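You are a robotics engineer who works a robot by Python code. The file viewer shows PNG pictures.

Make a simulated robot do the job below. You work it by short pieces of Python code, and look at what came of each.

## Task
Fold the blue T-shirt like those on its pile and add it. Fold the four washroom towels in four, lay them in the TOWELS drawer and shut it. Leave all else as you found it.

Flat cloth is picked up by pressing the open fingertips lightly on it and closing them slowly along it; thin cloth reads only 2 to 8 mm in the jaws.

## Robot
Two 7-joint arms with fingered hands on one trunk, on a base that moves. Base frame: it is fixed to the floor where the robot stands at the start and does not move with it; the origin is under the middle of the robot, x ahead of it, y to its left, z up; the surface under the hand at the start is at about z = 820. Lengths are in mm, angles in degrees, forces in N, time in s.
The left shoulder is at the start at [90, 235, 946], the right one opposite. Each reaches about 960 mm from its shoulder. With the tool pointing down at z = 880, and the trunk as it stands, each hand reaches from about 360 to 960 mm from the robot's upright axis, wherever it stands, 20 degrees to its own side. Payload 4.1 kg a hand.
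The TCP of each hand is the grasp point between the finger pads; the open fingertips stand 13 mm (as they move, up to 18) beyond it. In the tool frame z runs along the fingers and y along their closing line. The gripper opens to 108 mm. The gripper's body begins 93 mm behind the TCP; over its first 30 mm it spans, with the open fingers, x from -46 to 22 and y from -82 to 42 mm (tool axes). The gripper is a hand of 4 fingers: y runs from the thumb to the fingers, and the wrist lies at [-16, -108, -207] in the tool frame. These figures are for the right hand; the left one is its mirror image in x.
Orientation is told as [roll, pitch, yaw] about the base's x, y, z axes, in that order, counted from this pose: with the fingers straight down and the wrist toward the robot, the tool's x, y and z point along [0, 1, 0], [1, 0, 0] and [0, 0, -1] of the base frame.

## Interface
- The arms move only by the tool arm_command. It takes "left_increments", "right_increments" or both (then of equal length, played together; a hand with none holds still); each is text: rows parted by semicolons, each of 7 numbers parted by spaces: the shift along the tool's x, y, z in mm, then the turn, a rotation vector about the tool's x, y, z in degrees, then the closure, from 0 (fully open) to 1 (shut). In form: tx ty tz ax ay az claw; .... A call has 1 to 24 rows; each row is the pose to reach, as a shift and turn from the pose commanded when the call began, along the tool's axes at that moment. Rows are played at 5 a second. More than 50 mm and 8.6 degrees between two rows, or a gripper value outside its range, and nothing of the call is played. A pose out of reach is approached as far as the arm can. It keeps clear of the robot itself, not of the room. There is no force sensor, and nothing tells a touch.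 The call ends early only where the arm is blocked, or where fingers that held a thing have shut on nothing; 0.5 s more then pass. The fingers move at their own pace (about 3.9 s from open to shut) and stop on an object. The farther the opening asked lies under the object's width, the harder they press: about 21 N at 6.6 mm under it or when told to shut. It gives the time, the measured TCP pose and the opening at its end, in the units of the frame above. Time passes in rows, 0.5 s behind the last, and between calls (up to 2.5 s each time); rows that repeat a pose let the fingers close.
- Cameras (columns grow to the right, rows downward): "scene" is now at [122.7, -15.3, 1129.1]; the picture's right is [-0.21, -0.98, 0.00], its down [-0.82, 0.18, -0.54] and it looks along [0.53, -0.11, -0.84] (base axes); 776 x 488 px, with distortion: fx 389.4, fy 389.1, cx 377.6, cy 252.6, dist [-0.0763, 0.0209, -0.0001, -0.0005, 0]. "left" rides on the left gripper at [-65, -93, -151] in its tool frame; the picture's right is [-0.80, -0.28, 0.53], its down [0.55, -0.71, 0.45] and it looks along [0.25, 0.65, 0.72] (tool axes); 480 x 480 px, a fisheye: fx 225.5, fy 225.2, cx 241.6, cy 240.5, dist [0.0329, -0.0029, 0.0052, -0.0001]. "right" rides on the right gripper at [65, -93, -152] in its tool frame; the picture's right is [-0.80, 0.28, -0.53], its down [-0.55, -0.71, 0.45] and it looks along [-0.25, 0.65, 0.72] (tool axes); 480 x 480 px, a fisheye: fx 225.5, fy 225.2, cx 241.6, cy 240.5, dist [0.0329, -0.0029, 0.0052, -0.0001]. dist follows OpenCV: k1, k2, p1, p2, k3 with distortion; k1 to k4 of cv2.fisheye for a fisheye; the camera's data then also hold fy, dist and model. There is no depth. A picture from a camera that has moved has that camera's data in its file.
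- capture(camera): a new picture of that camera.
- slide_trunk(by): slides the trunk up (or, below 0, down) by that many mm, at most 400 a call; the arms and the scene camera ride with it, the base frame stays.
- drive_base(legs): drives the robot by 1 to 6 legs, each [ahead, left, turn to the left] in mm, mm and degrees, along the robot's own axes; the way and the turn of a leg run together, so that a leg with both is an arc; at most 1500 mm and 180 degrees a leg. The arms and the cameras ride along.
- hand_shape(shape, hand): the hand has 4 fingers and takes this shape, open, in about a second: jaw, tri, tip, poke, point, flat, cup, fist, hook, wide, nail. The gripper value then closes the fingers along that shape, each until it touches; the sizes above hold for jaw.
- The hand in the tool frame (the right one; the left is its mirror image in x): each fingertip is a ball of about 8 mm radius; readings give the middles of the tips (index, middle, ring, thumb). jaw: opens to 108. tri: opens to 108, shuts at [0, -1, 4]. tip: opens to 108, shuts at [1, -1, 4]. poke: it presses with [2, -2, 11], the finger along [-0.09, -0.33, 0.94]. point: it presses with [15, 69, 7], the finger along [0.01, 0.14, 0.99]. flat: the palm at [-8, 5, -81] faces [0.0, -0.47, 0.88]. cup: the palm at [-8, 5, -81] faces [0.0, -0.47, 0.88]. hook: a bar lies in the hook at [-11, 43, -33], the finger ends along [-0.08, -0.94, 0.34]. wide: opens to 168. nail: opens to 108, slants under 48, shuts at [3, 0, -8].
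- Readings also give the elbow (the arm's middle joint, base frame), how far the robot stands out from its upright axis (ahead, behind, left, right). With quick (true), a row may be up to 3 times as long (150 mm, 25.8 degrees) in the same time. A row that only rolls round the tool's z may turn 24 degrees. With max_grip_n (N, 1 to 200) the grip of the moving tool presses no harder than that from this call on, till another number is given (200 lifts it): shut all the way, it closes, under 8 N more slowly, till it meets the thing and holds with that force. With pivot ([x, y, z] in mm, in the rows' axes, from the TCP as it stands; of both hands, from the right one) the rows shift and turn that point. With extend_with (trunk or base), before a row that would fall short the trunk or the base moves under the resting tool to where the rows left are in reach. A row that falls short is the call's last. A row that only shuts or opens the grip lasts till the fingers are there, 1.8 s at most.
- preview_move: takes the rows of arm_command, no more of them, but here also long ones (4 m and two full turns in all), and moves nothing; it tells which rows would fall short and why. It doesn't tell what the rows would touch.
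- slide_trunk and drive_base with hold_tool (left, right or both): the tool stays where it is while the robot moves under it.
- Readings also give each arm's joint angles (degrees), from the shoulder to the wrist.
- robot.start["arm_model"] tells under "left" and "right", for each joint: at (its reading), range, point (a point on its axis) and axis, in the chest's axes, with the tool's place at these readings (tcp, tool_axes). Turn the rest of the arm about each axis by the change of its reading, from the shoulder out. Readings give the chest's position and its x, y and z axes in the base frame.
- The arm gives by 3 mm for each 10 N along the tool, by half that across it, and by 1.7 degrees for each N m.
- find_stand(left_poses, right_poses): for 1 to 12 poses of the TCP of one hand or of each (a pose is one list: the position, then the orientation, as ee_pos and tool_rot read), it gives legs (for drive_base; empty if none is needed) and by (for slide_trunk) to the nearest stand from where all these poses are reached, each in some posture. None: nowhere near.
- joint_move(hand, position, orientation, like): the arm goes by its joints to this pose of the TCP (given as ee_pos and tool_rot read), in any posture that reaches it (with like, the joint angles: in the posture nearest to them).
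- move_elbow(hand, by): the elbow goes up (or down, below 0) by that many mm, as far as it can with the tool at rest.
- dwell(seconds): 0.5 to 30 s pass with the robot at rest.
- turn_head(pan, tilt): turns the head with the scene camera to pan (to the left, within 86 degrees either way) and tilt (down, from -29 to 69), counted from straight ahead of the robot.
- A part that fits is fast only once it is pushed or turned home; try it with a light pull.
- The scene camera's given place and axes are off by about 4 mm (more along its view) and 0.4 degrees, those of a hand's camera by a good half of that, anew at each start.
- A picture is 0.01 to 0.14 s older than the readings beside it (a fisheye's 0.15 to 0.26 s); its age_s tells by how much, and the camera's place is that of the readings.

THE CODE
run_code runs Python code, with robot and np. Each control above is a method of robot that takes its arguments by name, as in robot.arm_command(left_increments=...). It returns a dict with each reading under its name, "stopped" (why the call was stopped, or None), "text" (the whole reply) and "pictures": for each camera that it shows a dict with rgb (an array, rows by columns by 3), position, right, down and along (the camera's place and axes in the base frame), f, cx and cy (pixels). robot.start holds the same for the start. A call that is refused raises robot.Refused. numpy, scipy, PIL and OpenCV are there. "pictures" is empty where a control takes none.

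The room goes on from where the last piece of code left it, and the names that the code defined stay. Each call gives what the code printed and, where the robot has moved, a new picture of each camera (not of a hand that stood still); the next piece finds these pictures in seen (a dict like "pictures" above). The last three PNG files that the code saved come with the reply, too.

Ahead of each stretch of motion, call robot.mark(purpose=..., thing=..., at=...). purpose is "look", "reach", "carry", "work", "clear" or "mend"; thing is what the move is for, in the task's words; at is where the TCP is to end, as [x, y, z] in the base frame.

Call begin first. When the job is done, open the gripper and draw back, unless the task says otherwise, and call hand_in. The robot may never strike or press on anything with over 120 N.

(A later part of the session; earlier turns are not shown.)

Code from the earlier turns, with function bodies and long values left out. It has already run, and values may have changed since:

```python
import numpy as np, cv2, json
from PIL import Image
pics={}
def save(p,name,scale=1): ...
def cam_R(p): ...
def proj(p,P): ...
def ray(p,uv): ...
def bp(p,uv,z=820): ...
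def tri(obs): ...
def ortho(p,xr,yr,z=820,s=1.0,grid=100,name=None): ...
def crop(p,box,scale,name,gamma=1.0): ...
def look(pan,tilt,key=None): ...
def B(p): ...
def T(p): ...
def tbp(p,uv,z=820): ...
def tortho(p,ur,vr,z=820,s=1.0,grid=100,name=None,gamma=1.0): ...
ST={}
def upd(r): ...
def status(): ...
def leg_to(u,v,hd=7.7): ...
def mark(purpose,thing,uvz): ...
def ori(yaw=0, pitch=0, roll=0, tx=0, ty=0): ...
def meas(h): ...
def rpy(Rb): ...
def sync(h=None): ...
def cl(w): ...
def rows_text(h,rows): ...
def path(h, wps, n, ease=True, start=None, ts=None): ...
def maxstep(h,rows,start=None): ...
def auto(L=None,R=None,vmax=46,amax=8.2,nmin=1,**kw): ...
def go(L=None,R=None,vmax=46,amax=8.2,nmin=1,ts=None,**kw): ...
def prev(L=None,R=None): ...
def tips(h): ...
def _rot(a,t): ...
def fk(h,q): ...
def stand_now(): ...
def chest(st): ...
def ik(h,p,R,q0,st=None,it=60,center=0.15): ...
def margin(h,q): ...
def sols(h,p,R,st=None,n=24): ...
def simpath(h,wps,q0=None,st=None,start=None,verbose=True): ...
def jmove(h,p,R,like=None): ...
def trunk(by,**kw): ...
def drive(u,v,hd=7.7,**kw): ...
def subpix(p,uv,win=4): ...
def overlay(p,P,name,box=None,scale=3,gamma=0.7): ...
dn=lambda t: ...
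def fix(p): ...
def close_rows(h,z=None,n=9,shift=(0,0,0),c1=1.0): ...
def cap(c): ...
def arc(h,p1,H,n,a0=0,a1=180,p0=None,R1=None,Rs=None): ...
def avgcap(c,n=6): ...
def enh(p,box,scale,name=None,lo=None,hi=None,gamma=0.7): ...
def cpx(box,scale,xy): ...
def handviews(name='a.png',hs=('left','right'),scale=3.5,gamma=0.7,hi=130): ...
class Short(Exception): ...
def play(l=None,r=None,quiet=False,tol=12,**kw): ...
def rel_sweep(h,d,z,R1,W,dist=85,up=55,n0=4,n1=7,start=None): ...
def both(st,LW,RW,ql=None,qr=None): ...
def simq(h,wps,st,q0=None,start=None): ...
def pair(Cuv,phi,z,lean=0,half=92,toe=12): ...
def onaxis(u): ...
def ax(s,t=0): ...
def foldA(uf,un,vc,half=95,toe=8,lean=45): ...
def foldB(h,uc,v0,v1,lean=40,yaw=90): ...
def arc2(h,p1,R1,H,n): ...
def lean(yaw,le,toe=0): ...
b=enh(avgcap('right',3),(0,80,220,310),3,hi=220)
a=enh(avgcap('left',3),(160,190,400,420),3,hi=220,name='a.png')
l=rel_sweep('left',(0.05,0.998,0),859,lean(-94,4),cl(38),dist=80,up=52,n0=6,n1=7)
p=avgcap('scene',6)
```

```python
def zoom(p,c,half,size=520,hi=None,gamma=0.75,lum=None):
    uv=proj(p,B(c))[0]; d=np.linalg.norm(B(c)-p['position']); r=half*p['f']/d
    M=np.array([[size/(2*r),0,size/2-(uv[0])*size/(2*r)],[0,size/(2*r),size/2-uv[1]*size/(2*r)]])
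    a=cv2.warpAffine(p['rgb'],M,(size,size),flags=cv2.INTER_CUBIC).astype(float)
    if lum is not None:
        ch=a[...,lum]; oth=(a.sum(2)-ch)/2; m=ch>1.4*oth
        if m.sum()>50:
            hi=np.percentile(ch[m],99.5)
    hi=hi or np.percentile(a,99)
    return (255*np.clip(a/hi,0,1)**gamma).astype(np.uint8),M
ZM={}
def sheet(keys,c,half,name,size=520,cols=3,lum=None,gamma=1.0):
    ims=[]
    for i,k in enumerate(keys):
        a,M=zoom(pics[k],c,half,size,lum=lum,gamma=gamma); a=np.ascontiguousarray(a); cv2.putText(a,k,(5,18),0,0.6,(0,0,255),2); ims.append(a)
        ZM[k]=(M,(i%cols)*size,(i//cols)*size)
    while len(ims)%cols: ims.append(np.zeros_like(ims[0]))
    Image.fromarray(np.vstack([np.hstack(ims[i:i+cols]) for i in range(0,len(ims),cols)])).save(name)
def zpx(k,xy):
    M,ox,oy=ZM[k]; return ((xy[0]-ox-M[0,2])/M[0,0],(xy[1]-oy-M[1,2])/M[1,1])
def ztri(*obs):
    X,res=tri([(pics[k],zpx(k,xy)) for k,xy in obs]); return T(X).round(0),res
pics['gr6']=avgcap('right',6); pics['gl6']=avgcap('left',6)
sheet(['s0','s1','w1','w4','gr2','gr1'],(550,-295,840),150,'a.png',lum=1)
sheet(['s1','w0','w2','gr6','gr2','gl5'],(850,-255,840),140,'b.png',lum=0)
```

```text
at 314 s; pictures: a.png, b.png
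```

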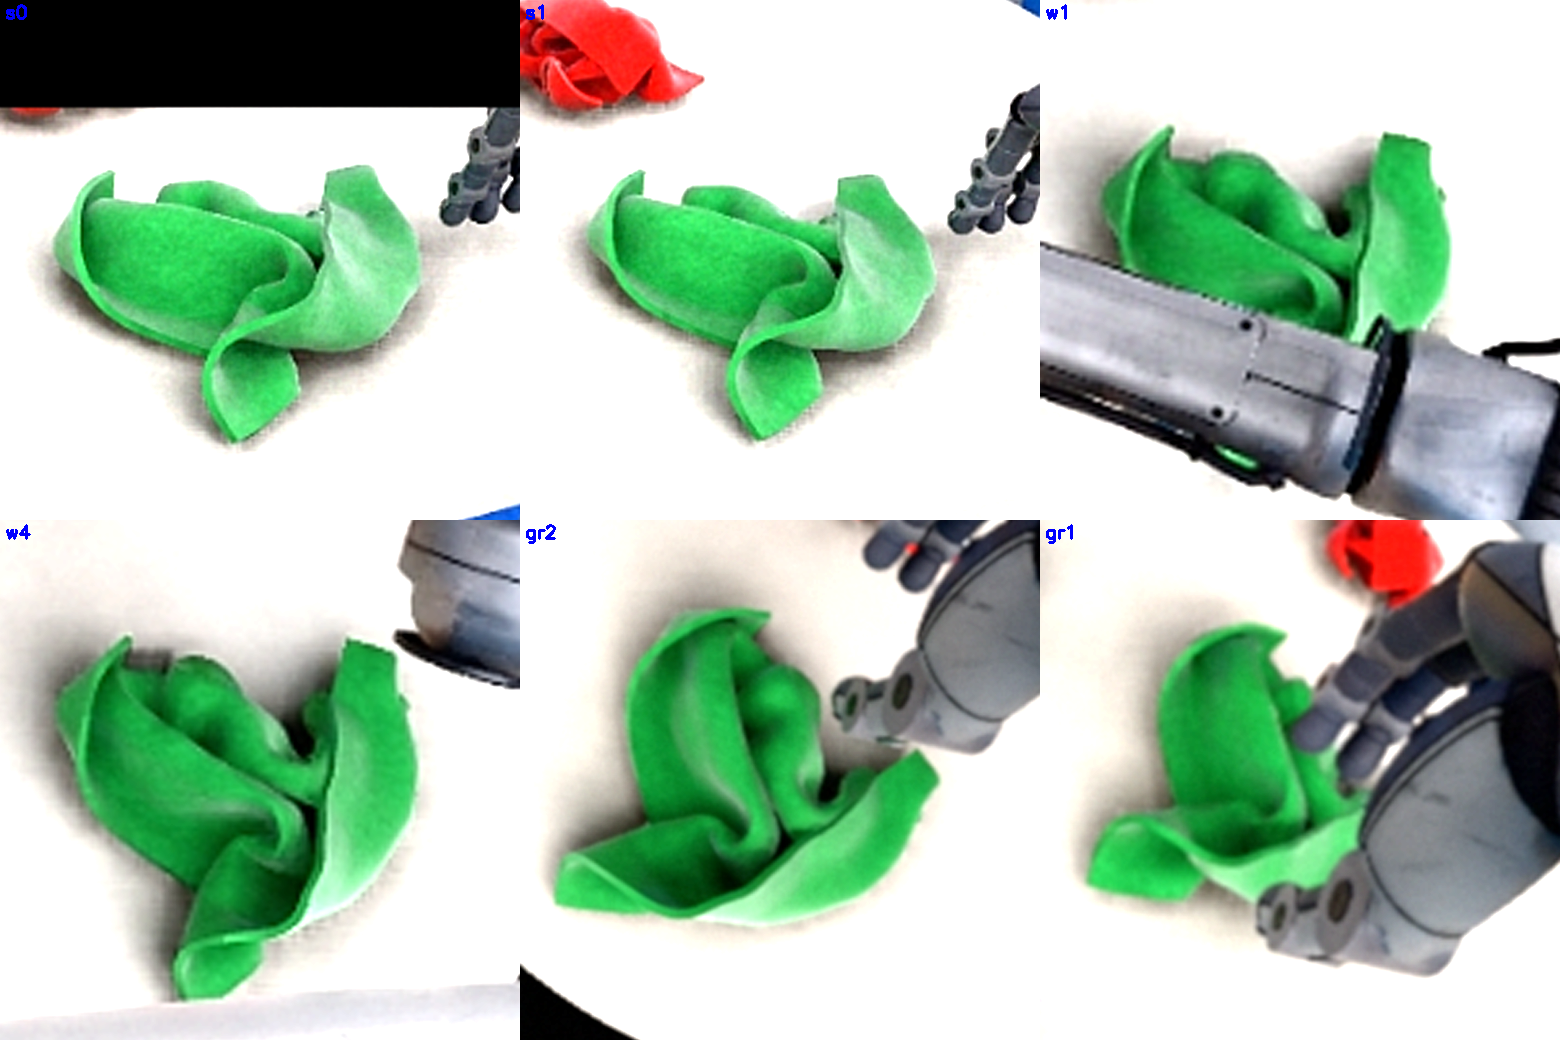

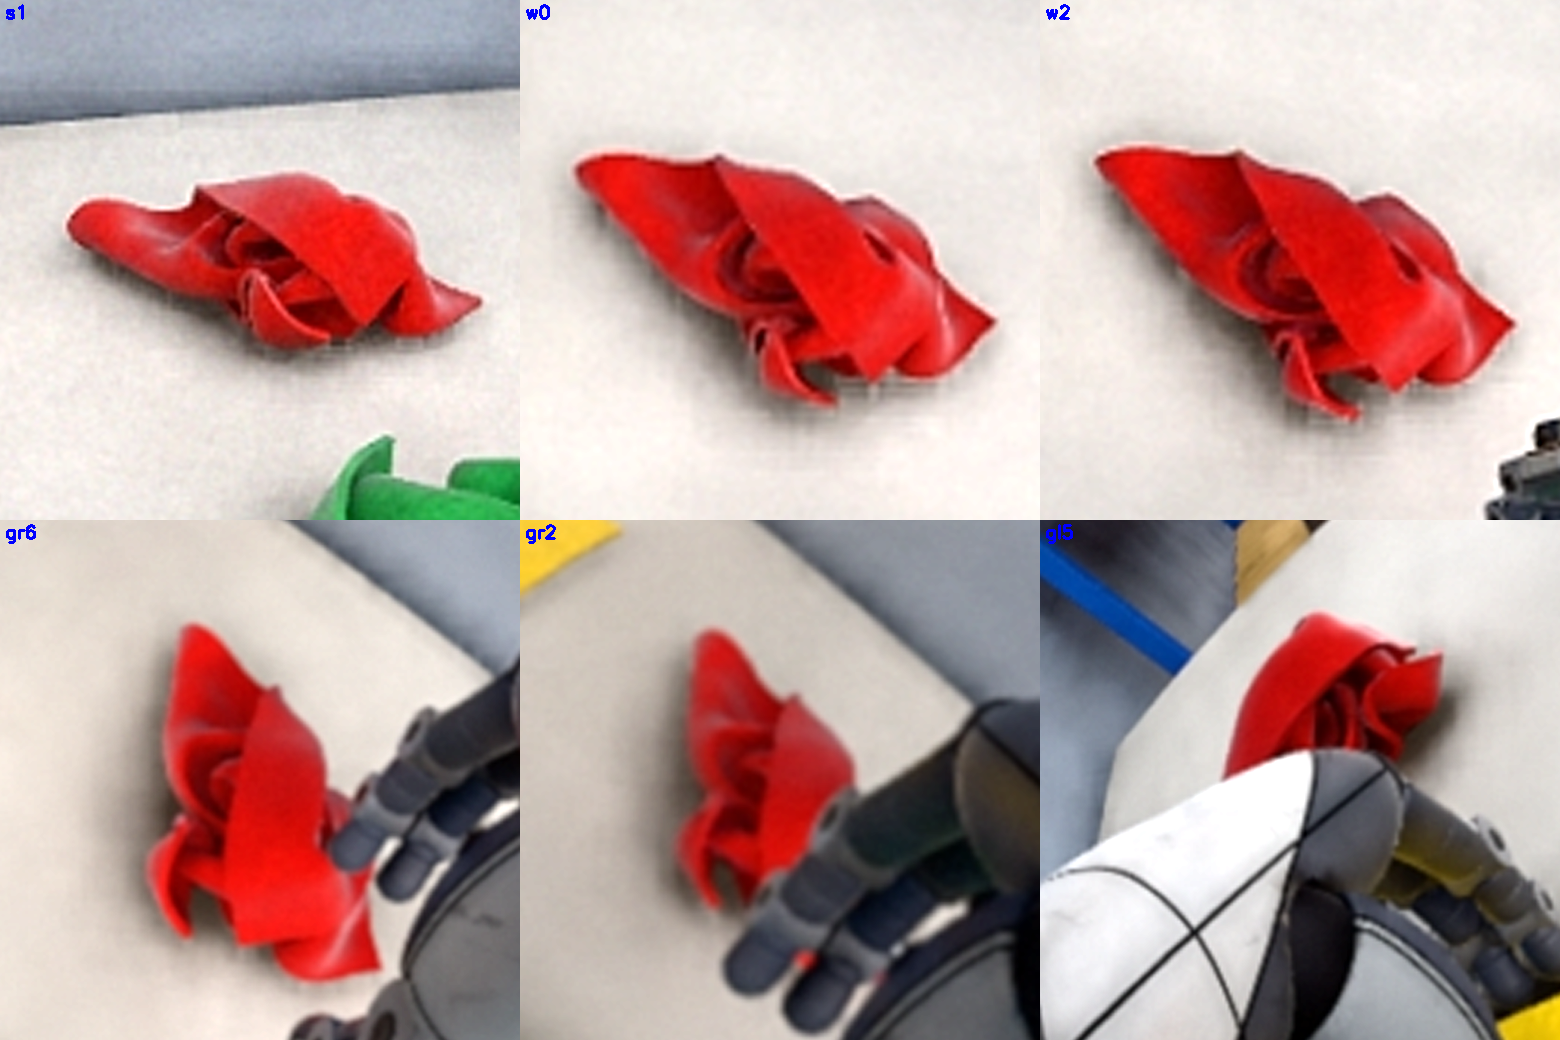

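```python
sheet(['s0','w0','gr2','wr0'],(545,-295,840),135,'a.png',size=760,cols=2,lum=1,gamma=1.1)
```

```text
at 314 s; pictures: a.png
```

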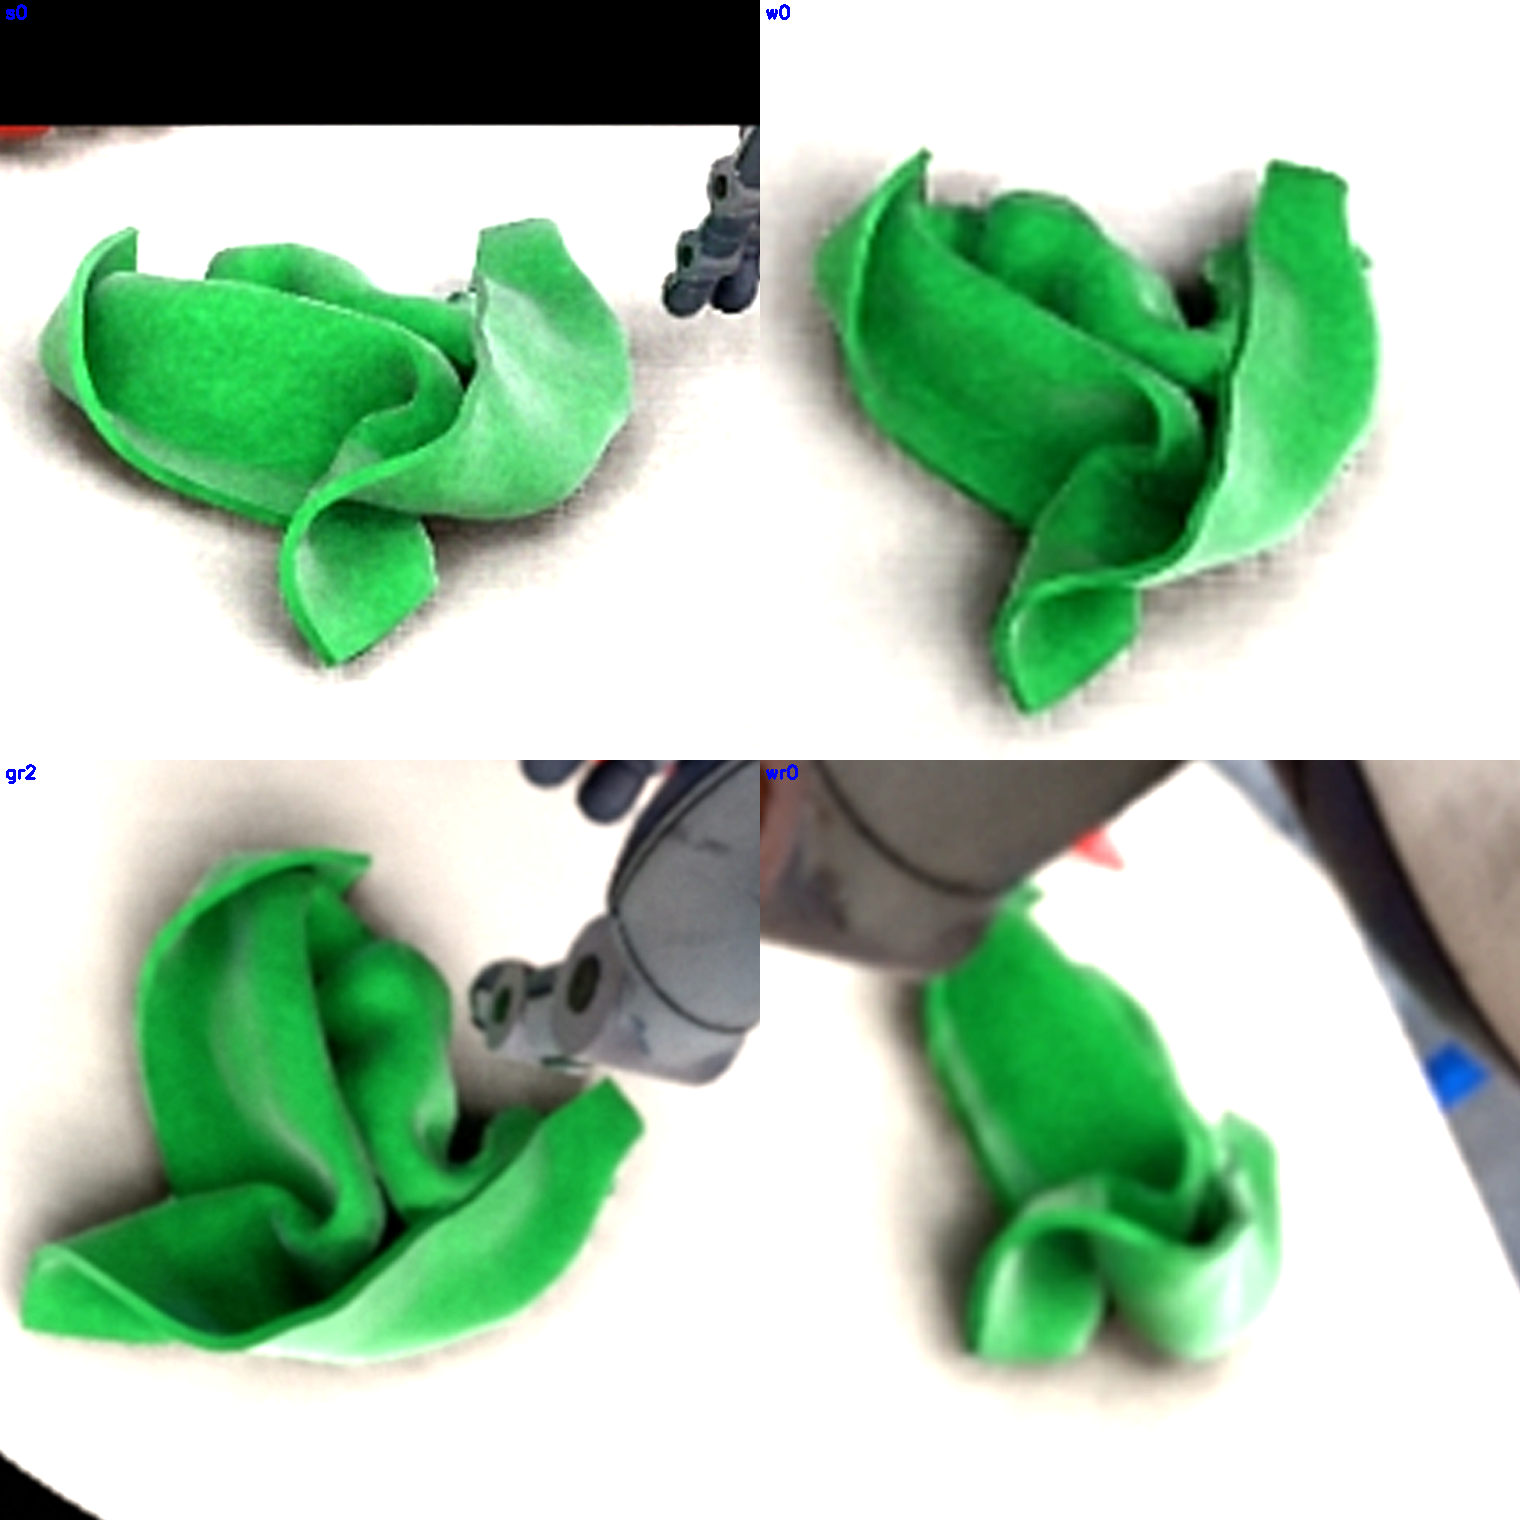

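```python
print('A',ztri(('s0',(332,662)),('w0',(1028,712)),('gr2',(24,1325)),('wr0',(975,1358))))
print('B',ztri(('s0',(482,229)),('w0',(1270,162)),('gr2',(607,1078))))
print('B2',ztri(('s0',(552,220)),('w0',(1345,180)),('gr2',(644,1128))))
print('C',ztri(('s0',(134,229)),('w0',(926,150)),('gr2',(369,857))))
def dens(P,n=30):
    P=np.array(P,float); return np.vstack([np.linspace(P[i],P[i+1],n,endpoint=False) for i in range(len(P)-1)]+[P[-1:]])
def curve3(k0,P0,others):
    out=[]
    for xy in P0:
        o=pics[k0]['position']; d=ray(pics[k0],zpx(k0,xy))[0]; best=None
        zs=np.arange(818,895,1.); X=o+np.outer((zs-o[2])/d[2],d); e=np.zeros(len(zs))
        for k,P in others:
            Q=np.array([zpx(k,q) for q in dens(P)]); uv=proj(pics[k],X); e+=np.min(np.linalg.norm(uv[:,None]-Q[None],axis=2),1)**2
        i=np.argmin(e); out.append(T(X[i])); print(xy,T(X[i]).round(0),round(e[i]**.5,1))
    return np.array(out)
s0e=[(332,662),(298,620),(286,570),(298,520),(330,490),(385,468),(440,440),(470,395),(480,350),(476,290),(482,229)]
w0e=[(1028,712),(1003,660),(1005,620),(1035,586),(1100,578),(1160,568),(1195,535),(1222,470),(1230,390),(1248,320),(1254,230),(1270,162)]
g2e=[(24,1325),(30,1270),(45,1248),(100,1275),(160,1320),(225,1342),(300,1322),(370,1265),(440,1218),(520,1155),(570,1110),(607,1078)]
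E=curve3('w0',w0e,[('s0',s0e),('gr2',g2e)]); print(np.cumsum(np.linalg.norm(np.diff(E,axis=0),axis=1)).round(0))
s0c=[(285,522),(200,495),(120,445),(85,390),(78,320),(90,260),(134,229)]
w0c=[(1028,535),(950,480),(885,430),(855,370),(852,300),(872,220),(900,175),(926,150)]
g2c=[(168,1195),(148,1110),(138,1020),(155,950),(220,885),(290,860),(369,857)]
E2=curve3('w0',w0c,[('s0',s0c),('gr2',g2c)])
```

```text
A (array([ 437., -228.,  826.]), array([2.2, 5.1, 2.9, 4.7]))
B (array([ 613., -366.,  845.]), array([1.1, 5. , 4.2]))
B2 (array([ 598., -385.,  853.]), array([0.5, 4.6, 4.1]))
C (array([ 629., -241.,  857.]), array([1.8, 4.5, 4. ]))
(1028, 712) [ 440. -226.  833.] 0.4
(1003, 660) [ 457. -221.  838.] 2.5
(1005, 620) [ 465. -220.  853.] 6.4
(1035, 586) [ 471. -229.  863.] 10.3
(1100, 578) [ 468. -247.  870.] 7.1
(1160, 568) [ 468. -265.  873.] 4.2
(1195, 535) [ 475. -279.  876.] 2.5
(1222, 470) [ 498. -297.  870.] 0.7
(1230, 390) [ 520. -304.  881.] 2.6
(1248, 320) [ 548. -324.  869.] 1.4
(1254, 230) [ 599. -358.  832.] 4.6
(1270, 162) [ 632. -381.  819.] 6.8
[ 18.  35.  50.  70.  88. 104. 133. 159. 196. 268. 310.]
(1028, 535) [ 499. -244.  832.] 3.2
(950, 480) [ 522. -223.  834.] 3.4
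(885, 430) [ 541. -205.  837.] 0.7
(855, 370) [ 562. -199.  843.] 2.6
(852, 300) [ 588. -205.  843.] 3.2
(872, 220) [ 621. -223.  836.] 1.5
(900, 175) [ 631. -233.  847.] 4.9
(926, 150) [ 637. -243.  851.] 6.5
at 314 s; pictures: none, as the robot has not moved
```

```python
def vpost(obs):
    A=[];b=[]
    for k,uv in obs:
        p=pics[k]; d=T(ray(p,uv)[0])[:2]; o=T(p['position'])[:2]; n=np.array([-d[1],d[0]])/np.linalg.norm(d); A.append(n); b.append(n@o)
    x=np.linalg.lstsq(np.array(A),np.array(b),rcond=None); return x[0].round(0),(np.array(A)@x[0]-b).round(0)
print('front post',vpost([('w0',(740,229)),('w2',(760,281)),('s0',(615,180)),('s1',(755,262))]))
print('rear post',vpost([('w0',(680,70)),('w2',(710,100)),('s1',(625,100))]))
sheet(['s1','w0','w2','gr6'],(850,-255,840),125,'a.png',size=760,cols=2,lum=0,gamma=1.25)
```

```text
front post (array([ 642., -991.]), array([ 6., -4., -6.,  4.]))
rear post (array([1107., -962.]), array([ 4., -2., -2.]))
at 314 s; pictures: a.png
```

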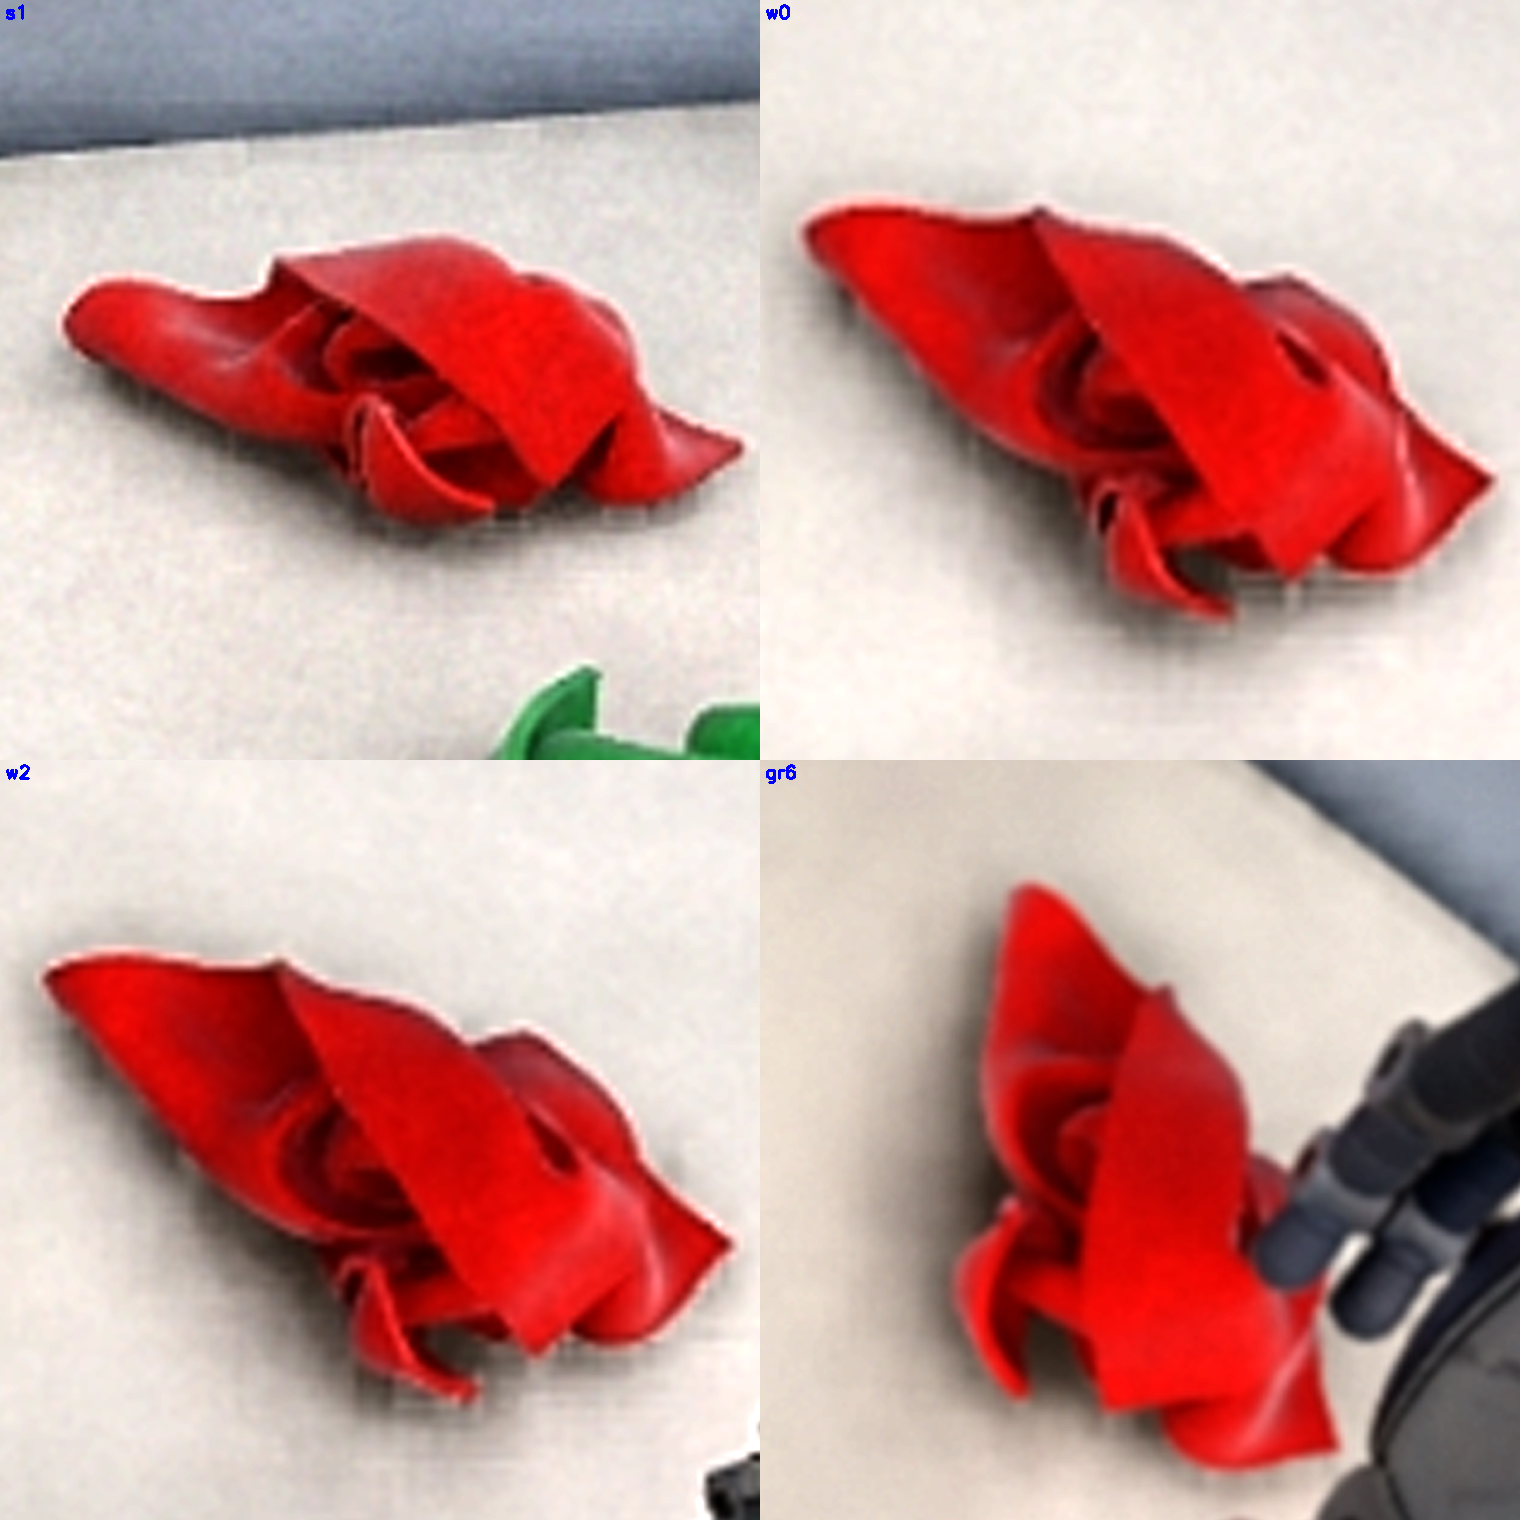

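```python
mark('reach','red towel',[806,-60,912])
r=drive(245,-235); print(r['stopped']); status()
p=avgcap('scene',8); pics['x0']=p; pics['xl0']=avgcap('left',6); pics['xr0']=avgcap('right',6)
sheet(['x0','xl0','xr0','gr6'],(850,-255,840),125,'a.png',size=760,cols=2,lum=0,gamma=1.25)
tortho(p,(400,1050),(-520,100),z=840,s=1.6,grid=50,name='b.png');
```

```text
None
left uvz [810.6 -67.7 911.4] rot [0.3, -3.9, -86.2] w 37.2 q [ 53.  52. -78.  94. 108. -40. -63.] elb [ 603.  242. 1288.]
right uvz [ 720.7 -588.8  957.6] rot [0.2, -4.2, 8.1] w 45.6 q [ -1.  65. -42. 126.   2. -53.  70.] elb [ 339. -816. 1227.]
base uv [ 251. -237.] hd 7.8 chest z 1409.1 t 316.4 stopped None
at 316 s; pictures: scene, right, left, a.png, b.png
```

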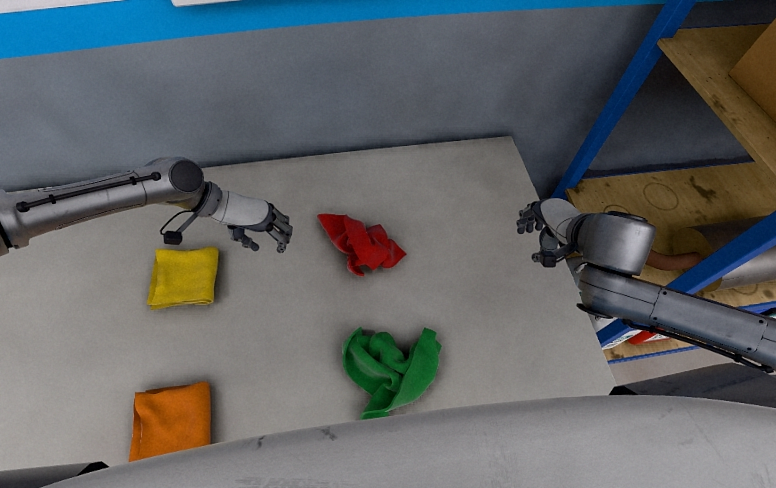

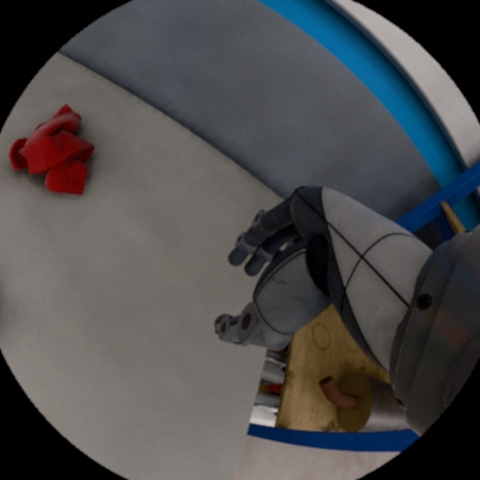

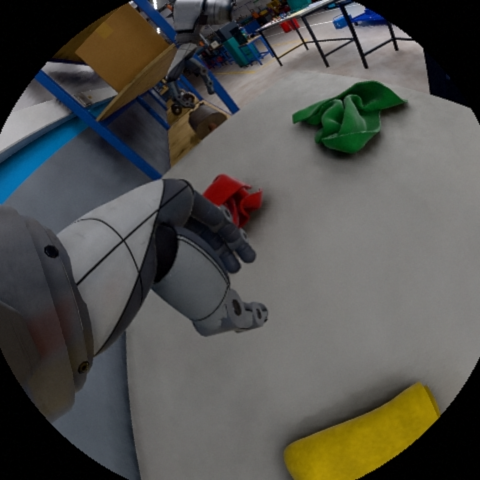

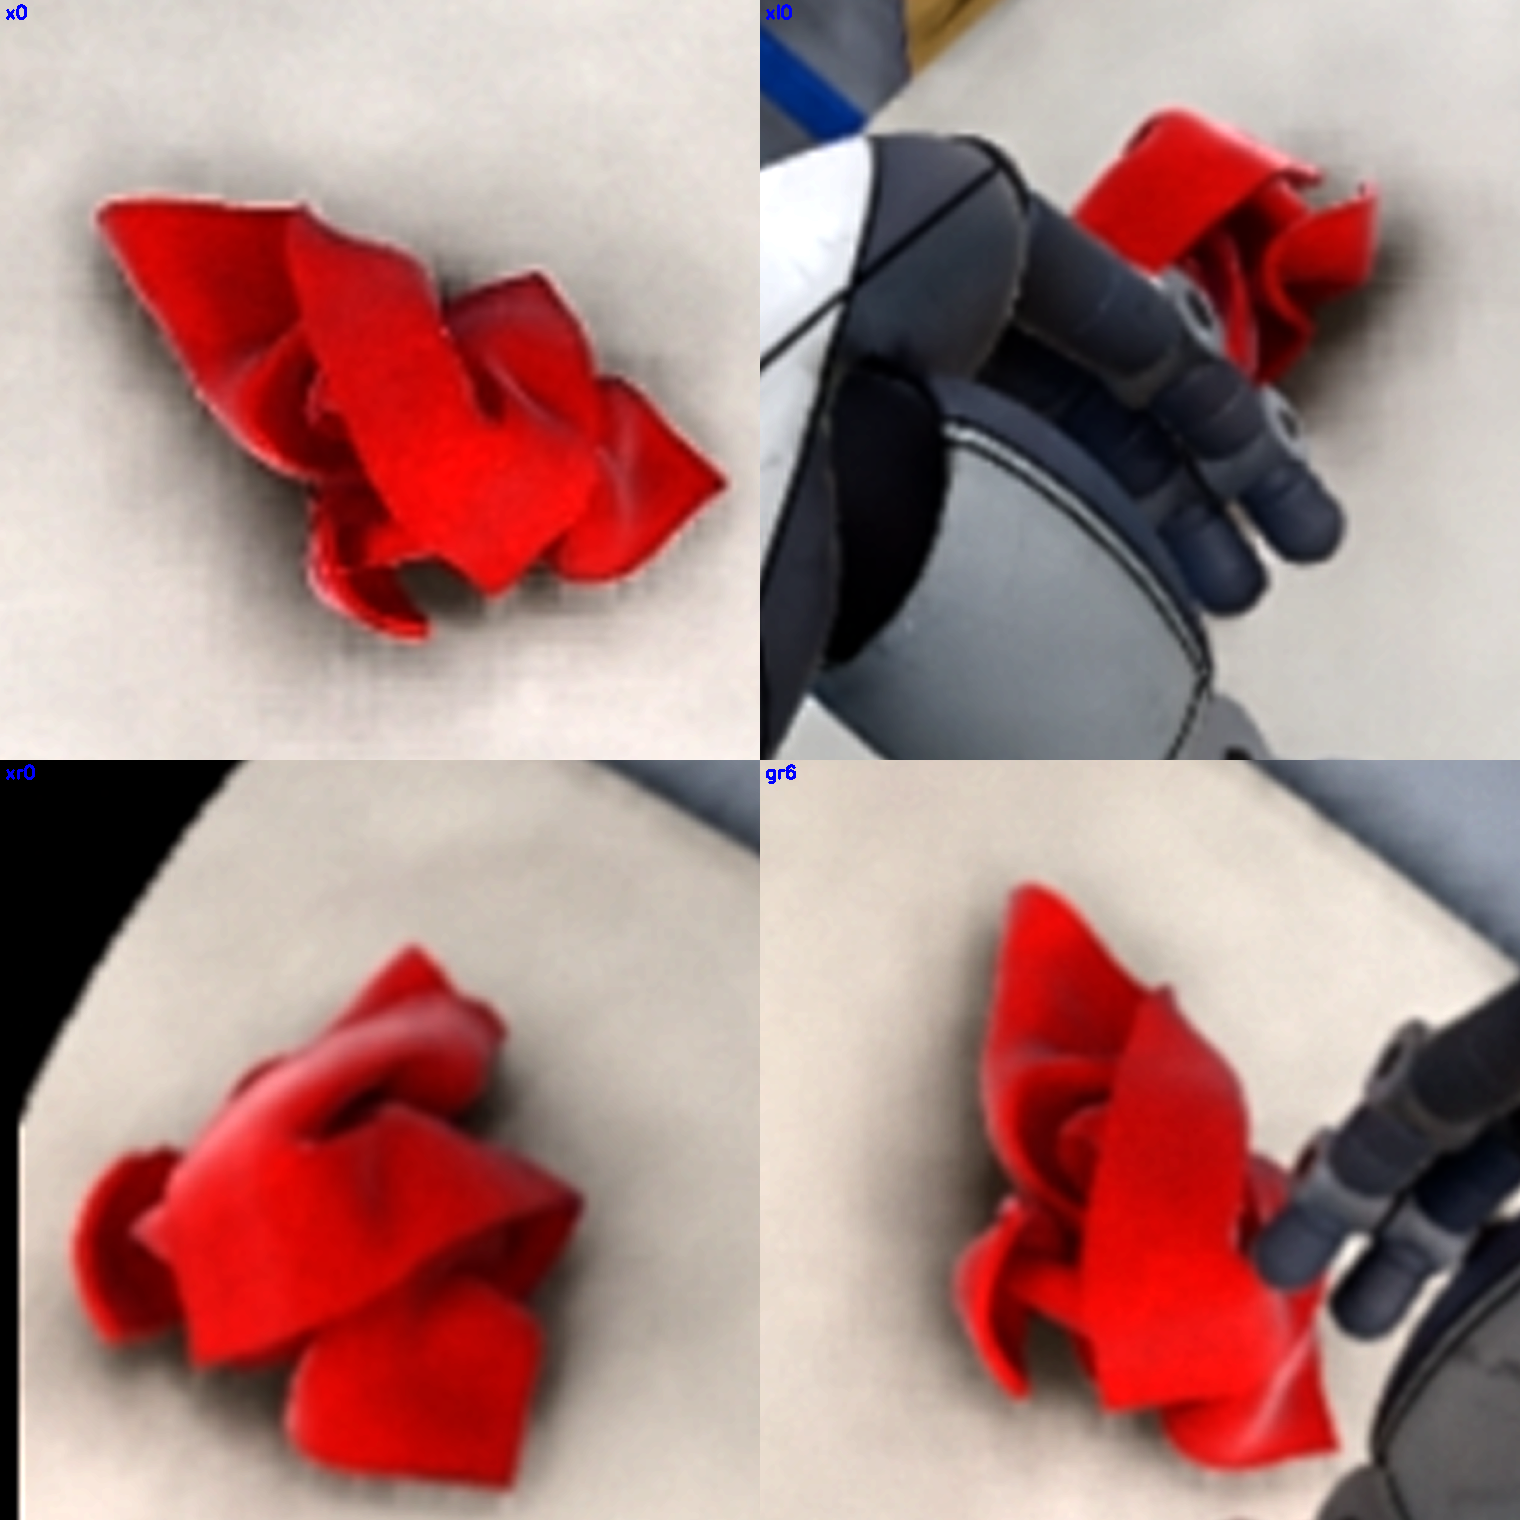

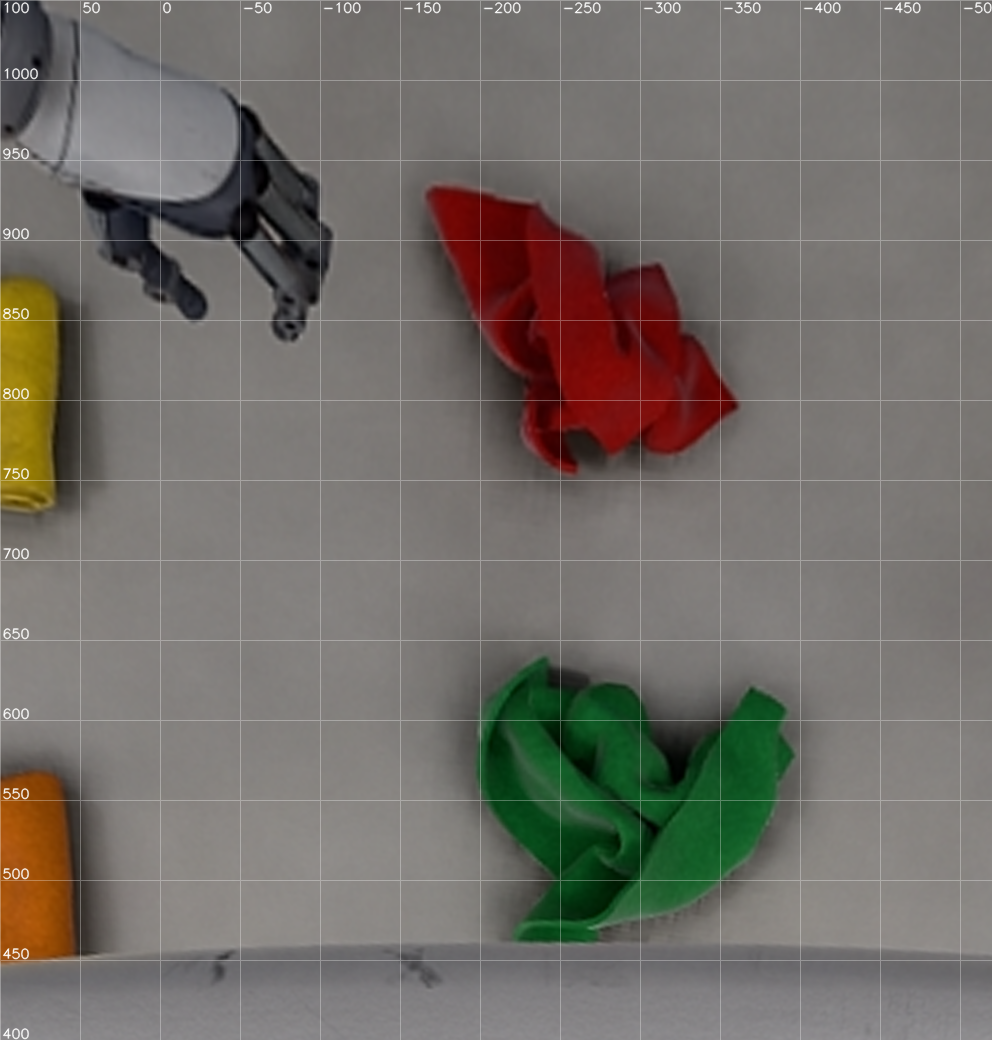

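```python
print('R1',ztri(('x0',(495,600)),('xr0',(198,1365)),('xl0',(1322,180))), ztri(('x0',(495,600)),('xr0',(198,1365)),('gr6',(1108,1412))))
print('R2',ztri(('x0',(727,484)),('xr0',(512,1488))),ztri(('x0',(727,484)),('xr0',(512,1488)),('gr6',(1340,1447))))
print('R3',ztri(('x0',(428,636)),('xr0',(115,1342)),('xl0',(1372,188))))
print('R4',ztri(('x0',(98,208)),('xr0',(414,945))),ztri(('x0',(98,208)),('xr0',(414,945)),('gr6',(1025,884))))
print('kink',ztri(('x0',(305,205)),('xr0',(508,1030)),('gr6',(1168,987))))
print('far fold',ztri(('x0',(537,272)),('xr0',(584,1198))))
xe=[(495,600),(440,555),(392,520),(355,455),(325,390),(300,310),(290,240)]
ge=[(1108,1412),(1090,1350),(1080,1280),(1090,1200),(1108,1120),(1130,1040),(1150,995)]
E=curve3('x0',xe,[('gr6',ge)])
xe2=[(495,600),(545,552),(580,510),(598,460),(595,380),(570,315),(537,272)]
re2=[(198,1365),(265,1358),(330,1320),(400,1278),(480,1228),(545,1205),(584,1198)]
E2=curve3('x0',xe2,[('xr0',re2)])
xe3=[(98,208),(140,285),(185,360),(235,440),(300,478)]
ge3=[(1025,884),(1005,940),(988,1040),(985,1120),(1020,1200)]
E3=curve3('x0',xe3,[('gr6',ge3)])
```

```text
R1 (array([ 764., -284.,  835.]), array([2.7, 2.6, 1. ])) (array([ 764., -284.,  833.]), array([3.6, 1.2, 2.5]))
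R2 (array([ 805., -364.,  817.]), array([3.3, 3.3])) (array([ 803., -365.,  820.]), array([3.9, 3. , 1.3]))
R3 (array([ 753., -262.,  836.]), array([3.2, 2.6, 1.3]))
R4 (array([ 936., -166.,  834.]), array([0.3, 0.3])) (array([ 935., -167.,  834.]), array([1.9, 1.2, 2.9]))
kink (array([ 920., -236.,  841.]), array([2. , 1.9, 0.1]))
far fold (array([ 885., -311.,  836.]), array([2.8, 2.8]))
(495, 600) [ 775. -283.  819.] 0.1
(440, 555) [ 790. -268.  827.] 0.1
(392, 520) [ 787. -253.  859.] 0.1
(355, 455) [ 805. -244.  870.] 0.0
(325, 390) [ 825. -237.  878.] 0.1
(300, 310) [ 858. -232.  875.] 0.1
(290, 240) [ 905. -231.  846.] 0.7
(495, 600) [ 772. -283.  826.] 0.2
(545, 552) [ 780. -300.  838.] 0.2
(580, 510) [ 787. -312.  850.] 0.2
(598, 460) [ 800. -320.  858.] 0.1
(595, 380) [ 828. -323.  861.] 0.2
(570, 315) [ 860. -319.  850.] 0.1
(537, 272) [ 888. -312.  837.] 3.2
(98, 208) [ 947. -164.  820.] 1.0
(140, 285) [ 913. -177.  818.] 0.5
(185, 360) [ 881. -190.  818.] 0.8
(235, 440) [ 846. -205.  820.] 0.1
(300, 478) [ 829. -225.  818.] 1.6
at 316 s; pictures: none, as the robot has not moved
```

```python
RL=lean(-14,-2); RR=lean(0,33)
pl=np.array([906,-192,833.]); pr=np.array([766.5,-281,845.5])
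L=[([860,-125,915],lean(-52,0),cl(42)),(pl+[0,0,52],RL,cl(46))]
R=[([728,-420,935],lean(0,20),cl(42)),(pr+[-22,0,36],RR,cl(38))]
print(simq('left',[w[:2] for w in L]+[(pl,RL)],stand_now()),simq('right',[w[:2] for w in R]+[(pr,RR)],stand_now()))
r=prev([L[0][:2],L[1][:2],(pl,RL)],[R[0][:2],R[1][:2],(pr,RR)])
```

```text
(0, 42) (0, 38)
every row is in reach
left fingertips at the last pose, as now bent (base frame): [[949.0, -79.0, 828.0], [951.0, -62.0, 828.0], [953.0, -44.0, 831.0], [897.0, -63.0, 831.0]]
right fingertips at the last pose, as now bent (base frame): [[823.0, -163.0, 859.0], [826.0, -182.0, 859.0], [827.0, -200.0, 863.0], [774.0, -182.0, 826.0]]
at 316 s; pictures: scene
```

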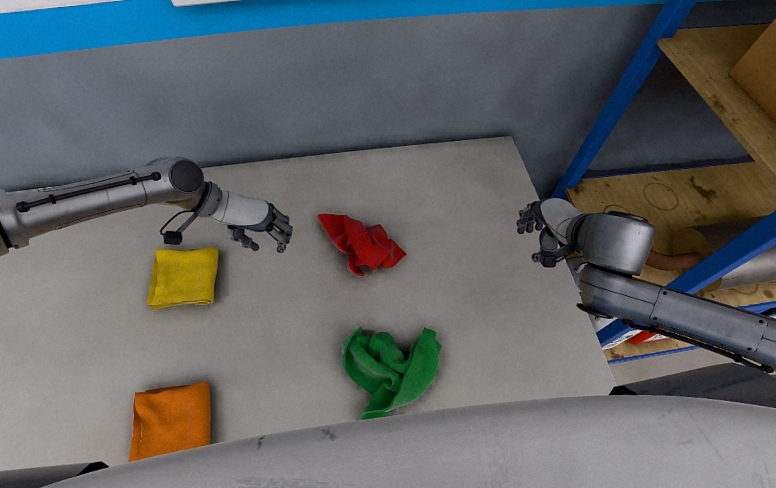

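```python
mark('reach','red towel',pr+[-22,0,36])
go(L,R,vmax=42)
pics['x1']=avgcap('scene',4); pics['xl1']=avgcap('left',6); pics['xr1']=avgcap('right',6)
sheet(['xl1','xr1'],(850,-245,840),140,'a.png',size=760,cols=2,lum=0,gamma=1.2)
```

```text
left at [ 905.8 -190.8  885. ] err [-0.2  1.2  0. ] ang 0.3 w 45.2 q [ 39  24 -65  84  16 -58  58] elb [ 584.  101. 1142.]
right at [ 745.3 -281.4  881.9] err [ 0.8 -0.4  0.4] ang 0.2 w 39.6 q [  2  18 -60  92 -63 -57  92] elb [ 349. -568. 1037.]
at 320 s; pictures: scene, right, left, a.png
```

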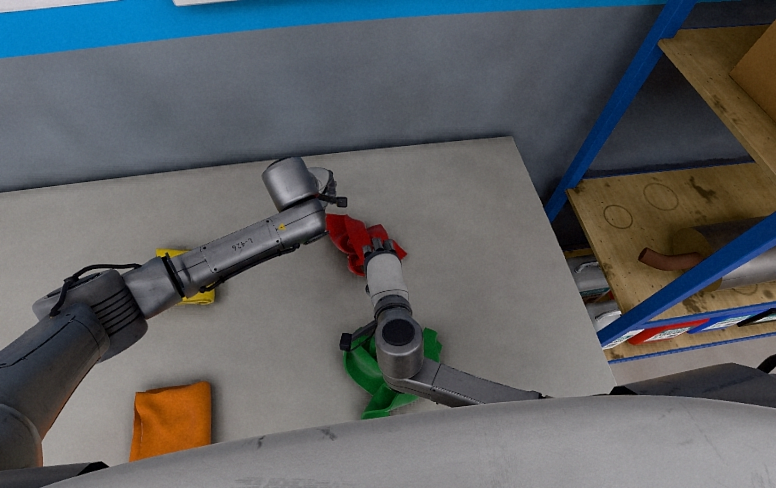

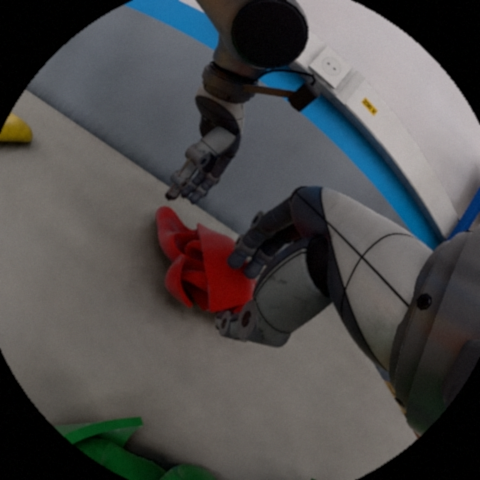

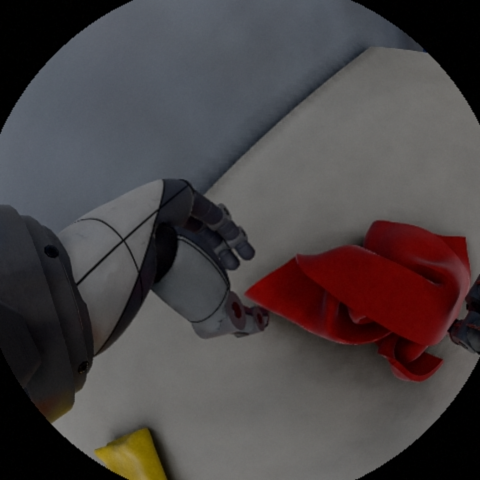

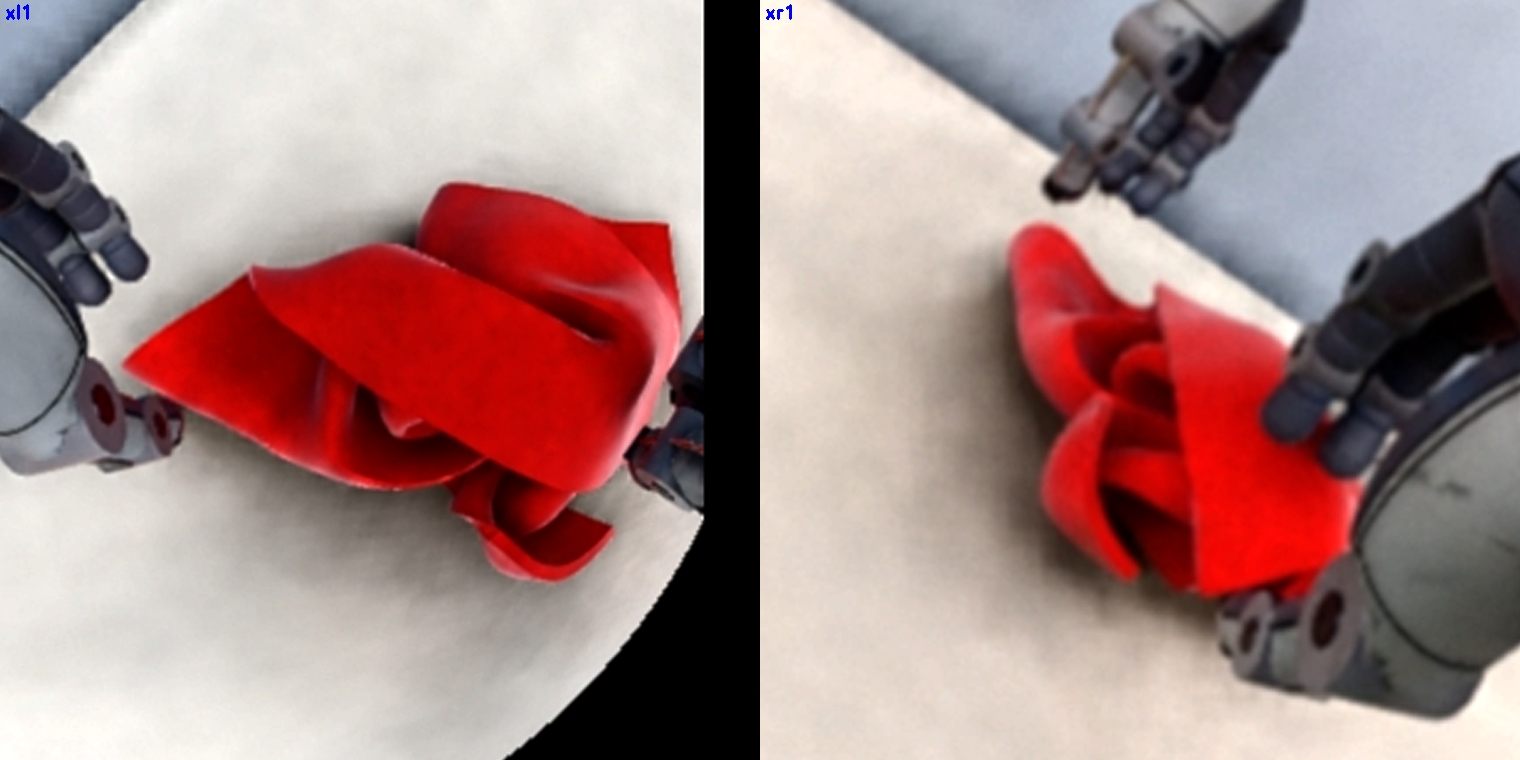

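```python
a1=zpx('xr1',(1203,595)); a2=zpx('xl1',(123,368)); a3=zpx('xr1',(1020,232)); k1=zpx('xl1',(252,266)); k2=zpx('xr1',(1160,284)); c3=zpx('xl1',(612,526)); c4=zpx('xr1',(1132,580))
xe=[(1203,595),(1195,520),(1187,460),(1175,380),(1162,310)]
le=[(640,450),(605,482),(575,492),(510,470),(440,432),(370,392),(300,338),(262,300),(252,266)]
E=curve3('xr1',xe,[('xl1',le)])
nl=[zpx('xl1',q) for q in [(123,368),(180,403),(250,438),(320,472),(380,490)]]; fl=[zpx('xl1',q) for q in [(160,330),(200,302),(245,275)]]
sheet(['x0','xl0','xr0','gr6'],(850,-255,840),125,'/tmp/t.png',size=760,cols=2,lum=0,gamma=1.25)
f=lambda *o:(lambda X:(T(X[0]).round(1),X[1]))(tri([(pics[k],uv) for k,uv in o]))
print('R1',f(('xr1',a1),('xr0',zpx('xr0',(198,1365))),('xl0',zpx('xl0',(1322,180)))))
print('R4',f(('xl1',a2),('xr0',zpx('xr0',(414,945))),('x0',zpx('x0',(98,208)))),f(('xl1',a2),('xr1',a3)))
print('kink',f(('xl1',k1),('xr1',k2)),'R3',f(('xl1',c3),('xr1',c4)))
print([tbp(pics['xl1'],q,826) for q in nl],[tbp(pics['xl1'],q,830) for q in fl])
import os; os.remove('/tmp/t.png')
```

```text
(1203, 595) [ 712. -265.  869.] nan
(1195, 520) [ 718. -256.  880.] nan
(1187, 460) [ 721. -248.  889.] nan
(1175, 380) [ 806. -249.  866.] 0.2
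(1162, 310) [ 917. -242.  844.] 0.4
R1 (array([ 763. , -285.4,  833.9]), array([1.2, 0.7, 1.7]))
R4 (array([ 932.9, -168.5,  835.8]), array([3.3, 0.5, 2.9])) (array([ 934.1, -169.1,  830.6]), array([1., 1.]))
kink (array([ 911.6, -237.9,  855.3]), array([3.5, 3.5])) R3 (array([ 755.4, -265.1,  831.1]), array([1.4, 1.4]))
[array([[ 937., -169.,  826.]]), array([[ 904., -180.,  826.]]), array([[ 872., -194.,  826.]]), array([[ 843., -206.,  826.]]), array([[ 823., -218.,  826.]])] [array([[ 935., -194.,  830.]]), array([[ 931., -216.,  830.]]), array([[ 925., -238.,  830.]])]
at 320 s; pictures: none, as the robot has not moved
```

```python
pl=np.array([910,-194,832.5]); pr=np.array([766.5,-283,845.5])
mark('reach','red towel',pr)
go([(pl,RL,cl(46))],[(pr+[-4,0,10],RR,cl(38)),(pr,RR,cl(38))],nmin=5)
print(tips('left'),tips('right'))
pics['xl2']=avgcap('left',3); pics['xr2']=avgcap('right',3)
sheet(['xl2','xr2'],(840,-245,840),140,'a.png',size=760,cols=2,lum=0,gamma=1.2)
```

```text
left at [ 909.3 -192.9  833.8] err [-0.7  1.1  1.3] ang 0.4 w 45.2 q [ 38  20 -67  73  14 -51  59] elb [ 577.   78. 1129.]
right at [ 766.2 -283.5  846.5] err [-0.3 -0.5  1. ] ang 0.2 w 39.2 q [  4  16 -59  83 -66 -54  99] elb [ 367. -559. 1037.]
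[[ 936.7 -207.5  828.9]
 [ 940.2 -190.5  828.3]
 [ 945.5 -174.   833.4]
 [ 880.8 -182.4  831.6]] [[ 791.3 -274.7  857.9]
 [ 791.  -293.8  857.7]
 [ 788.7 -311.2  861.1]
 [ 745.8 -285.   829.8]]
at 321 s; pictures: scene, right, left, a.png
```

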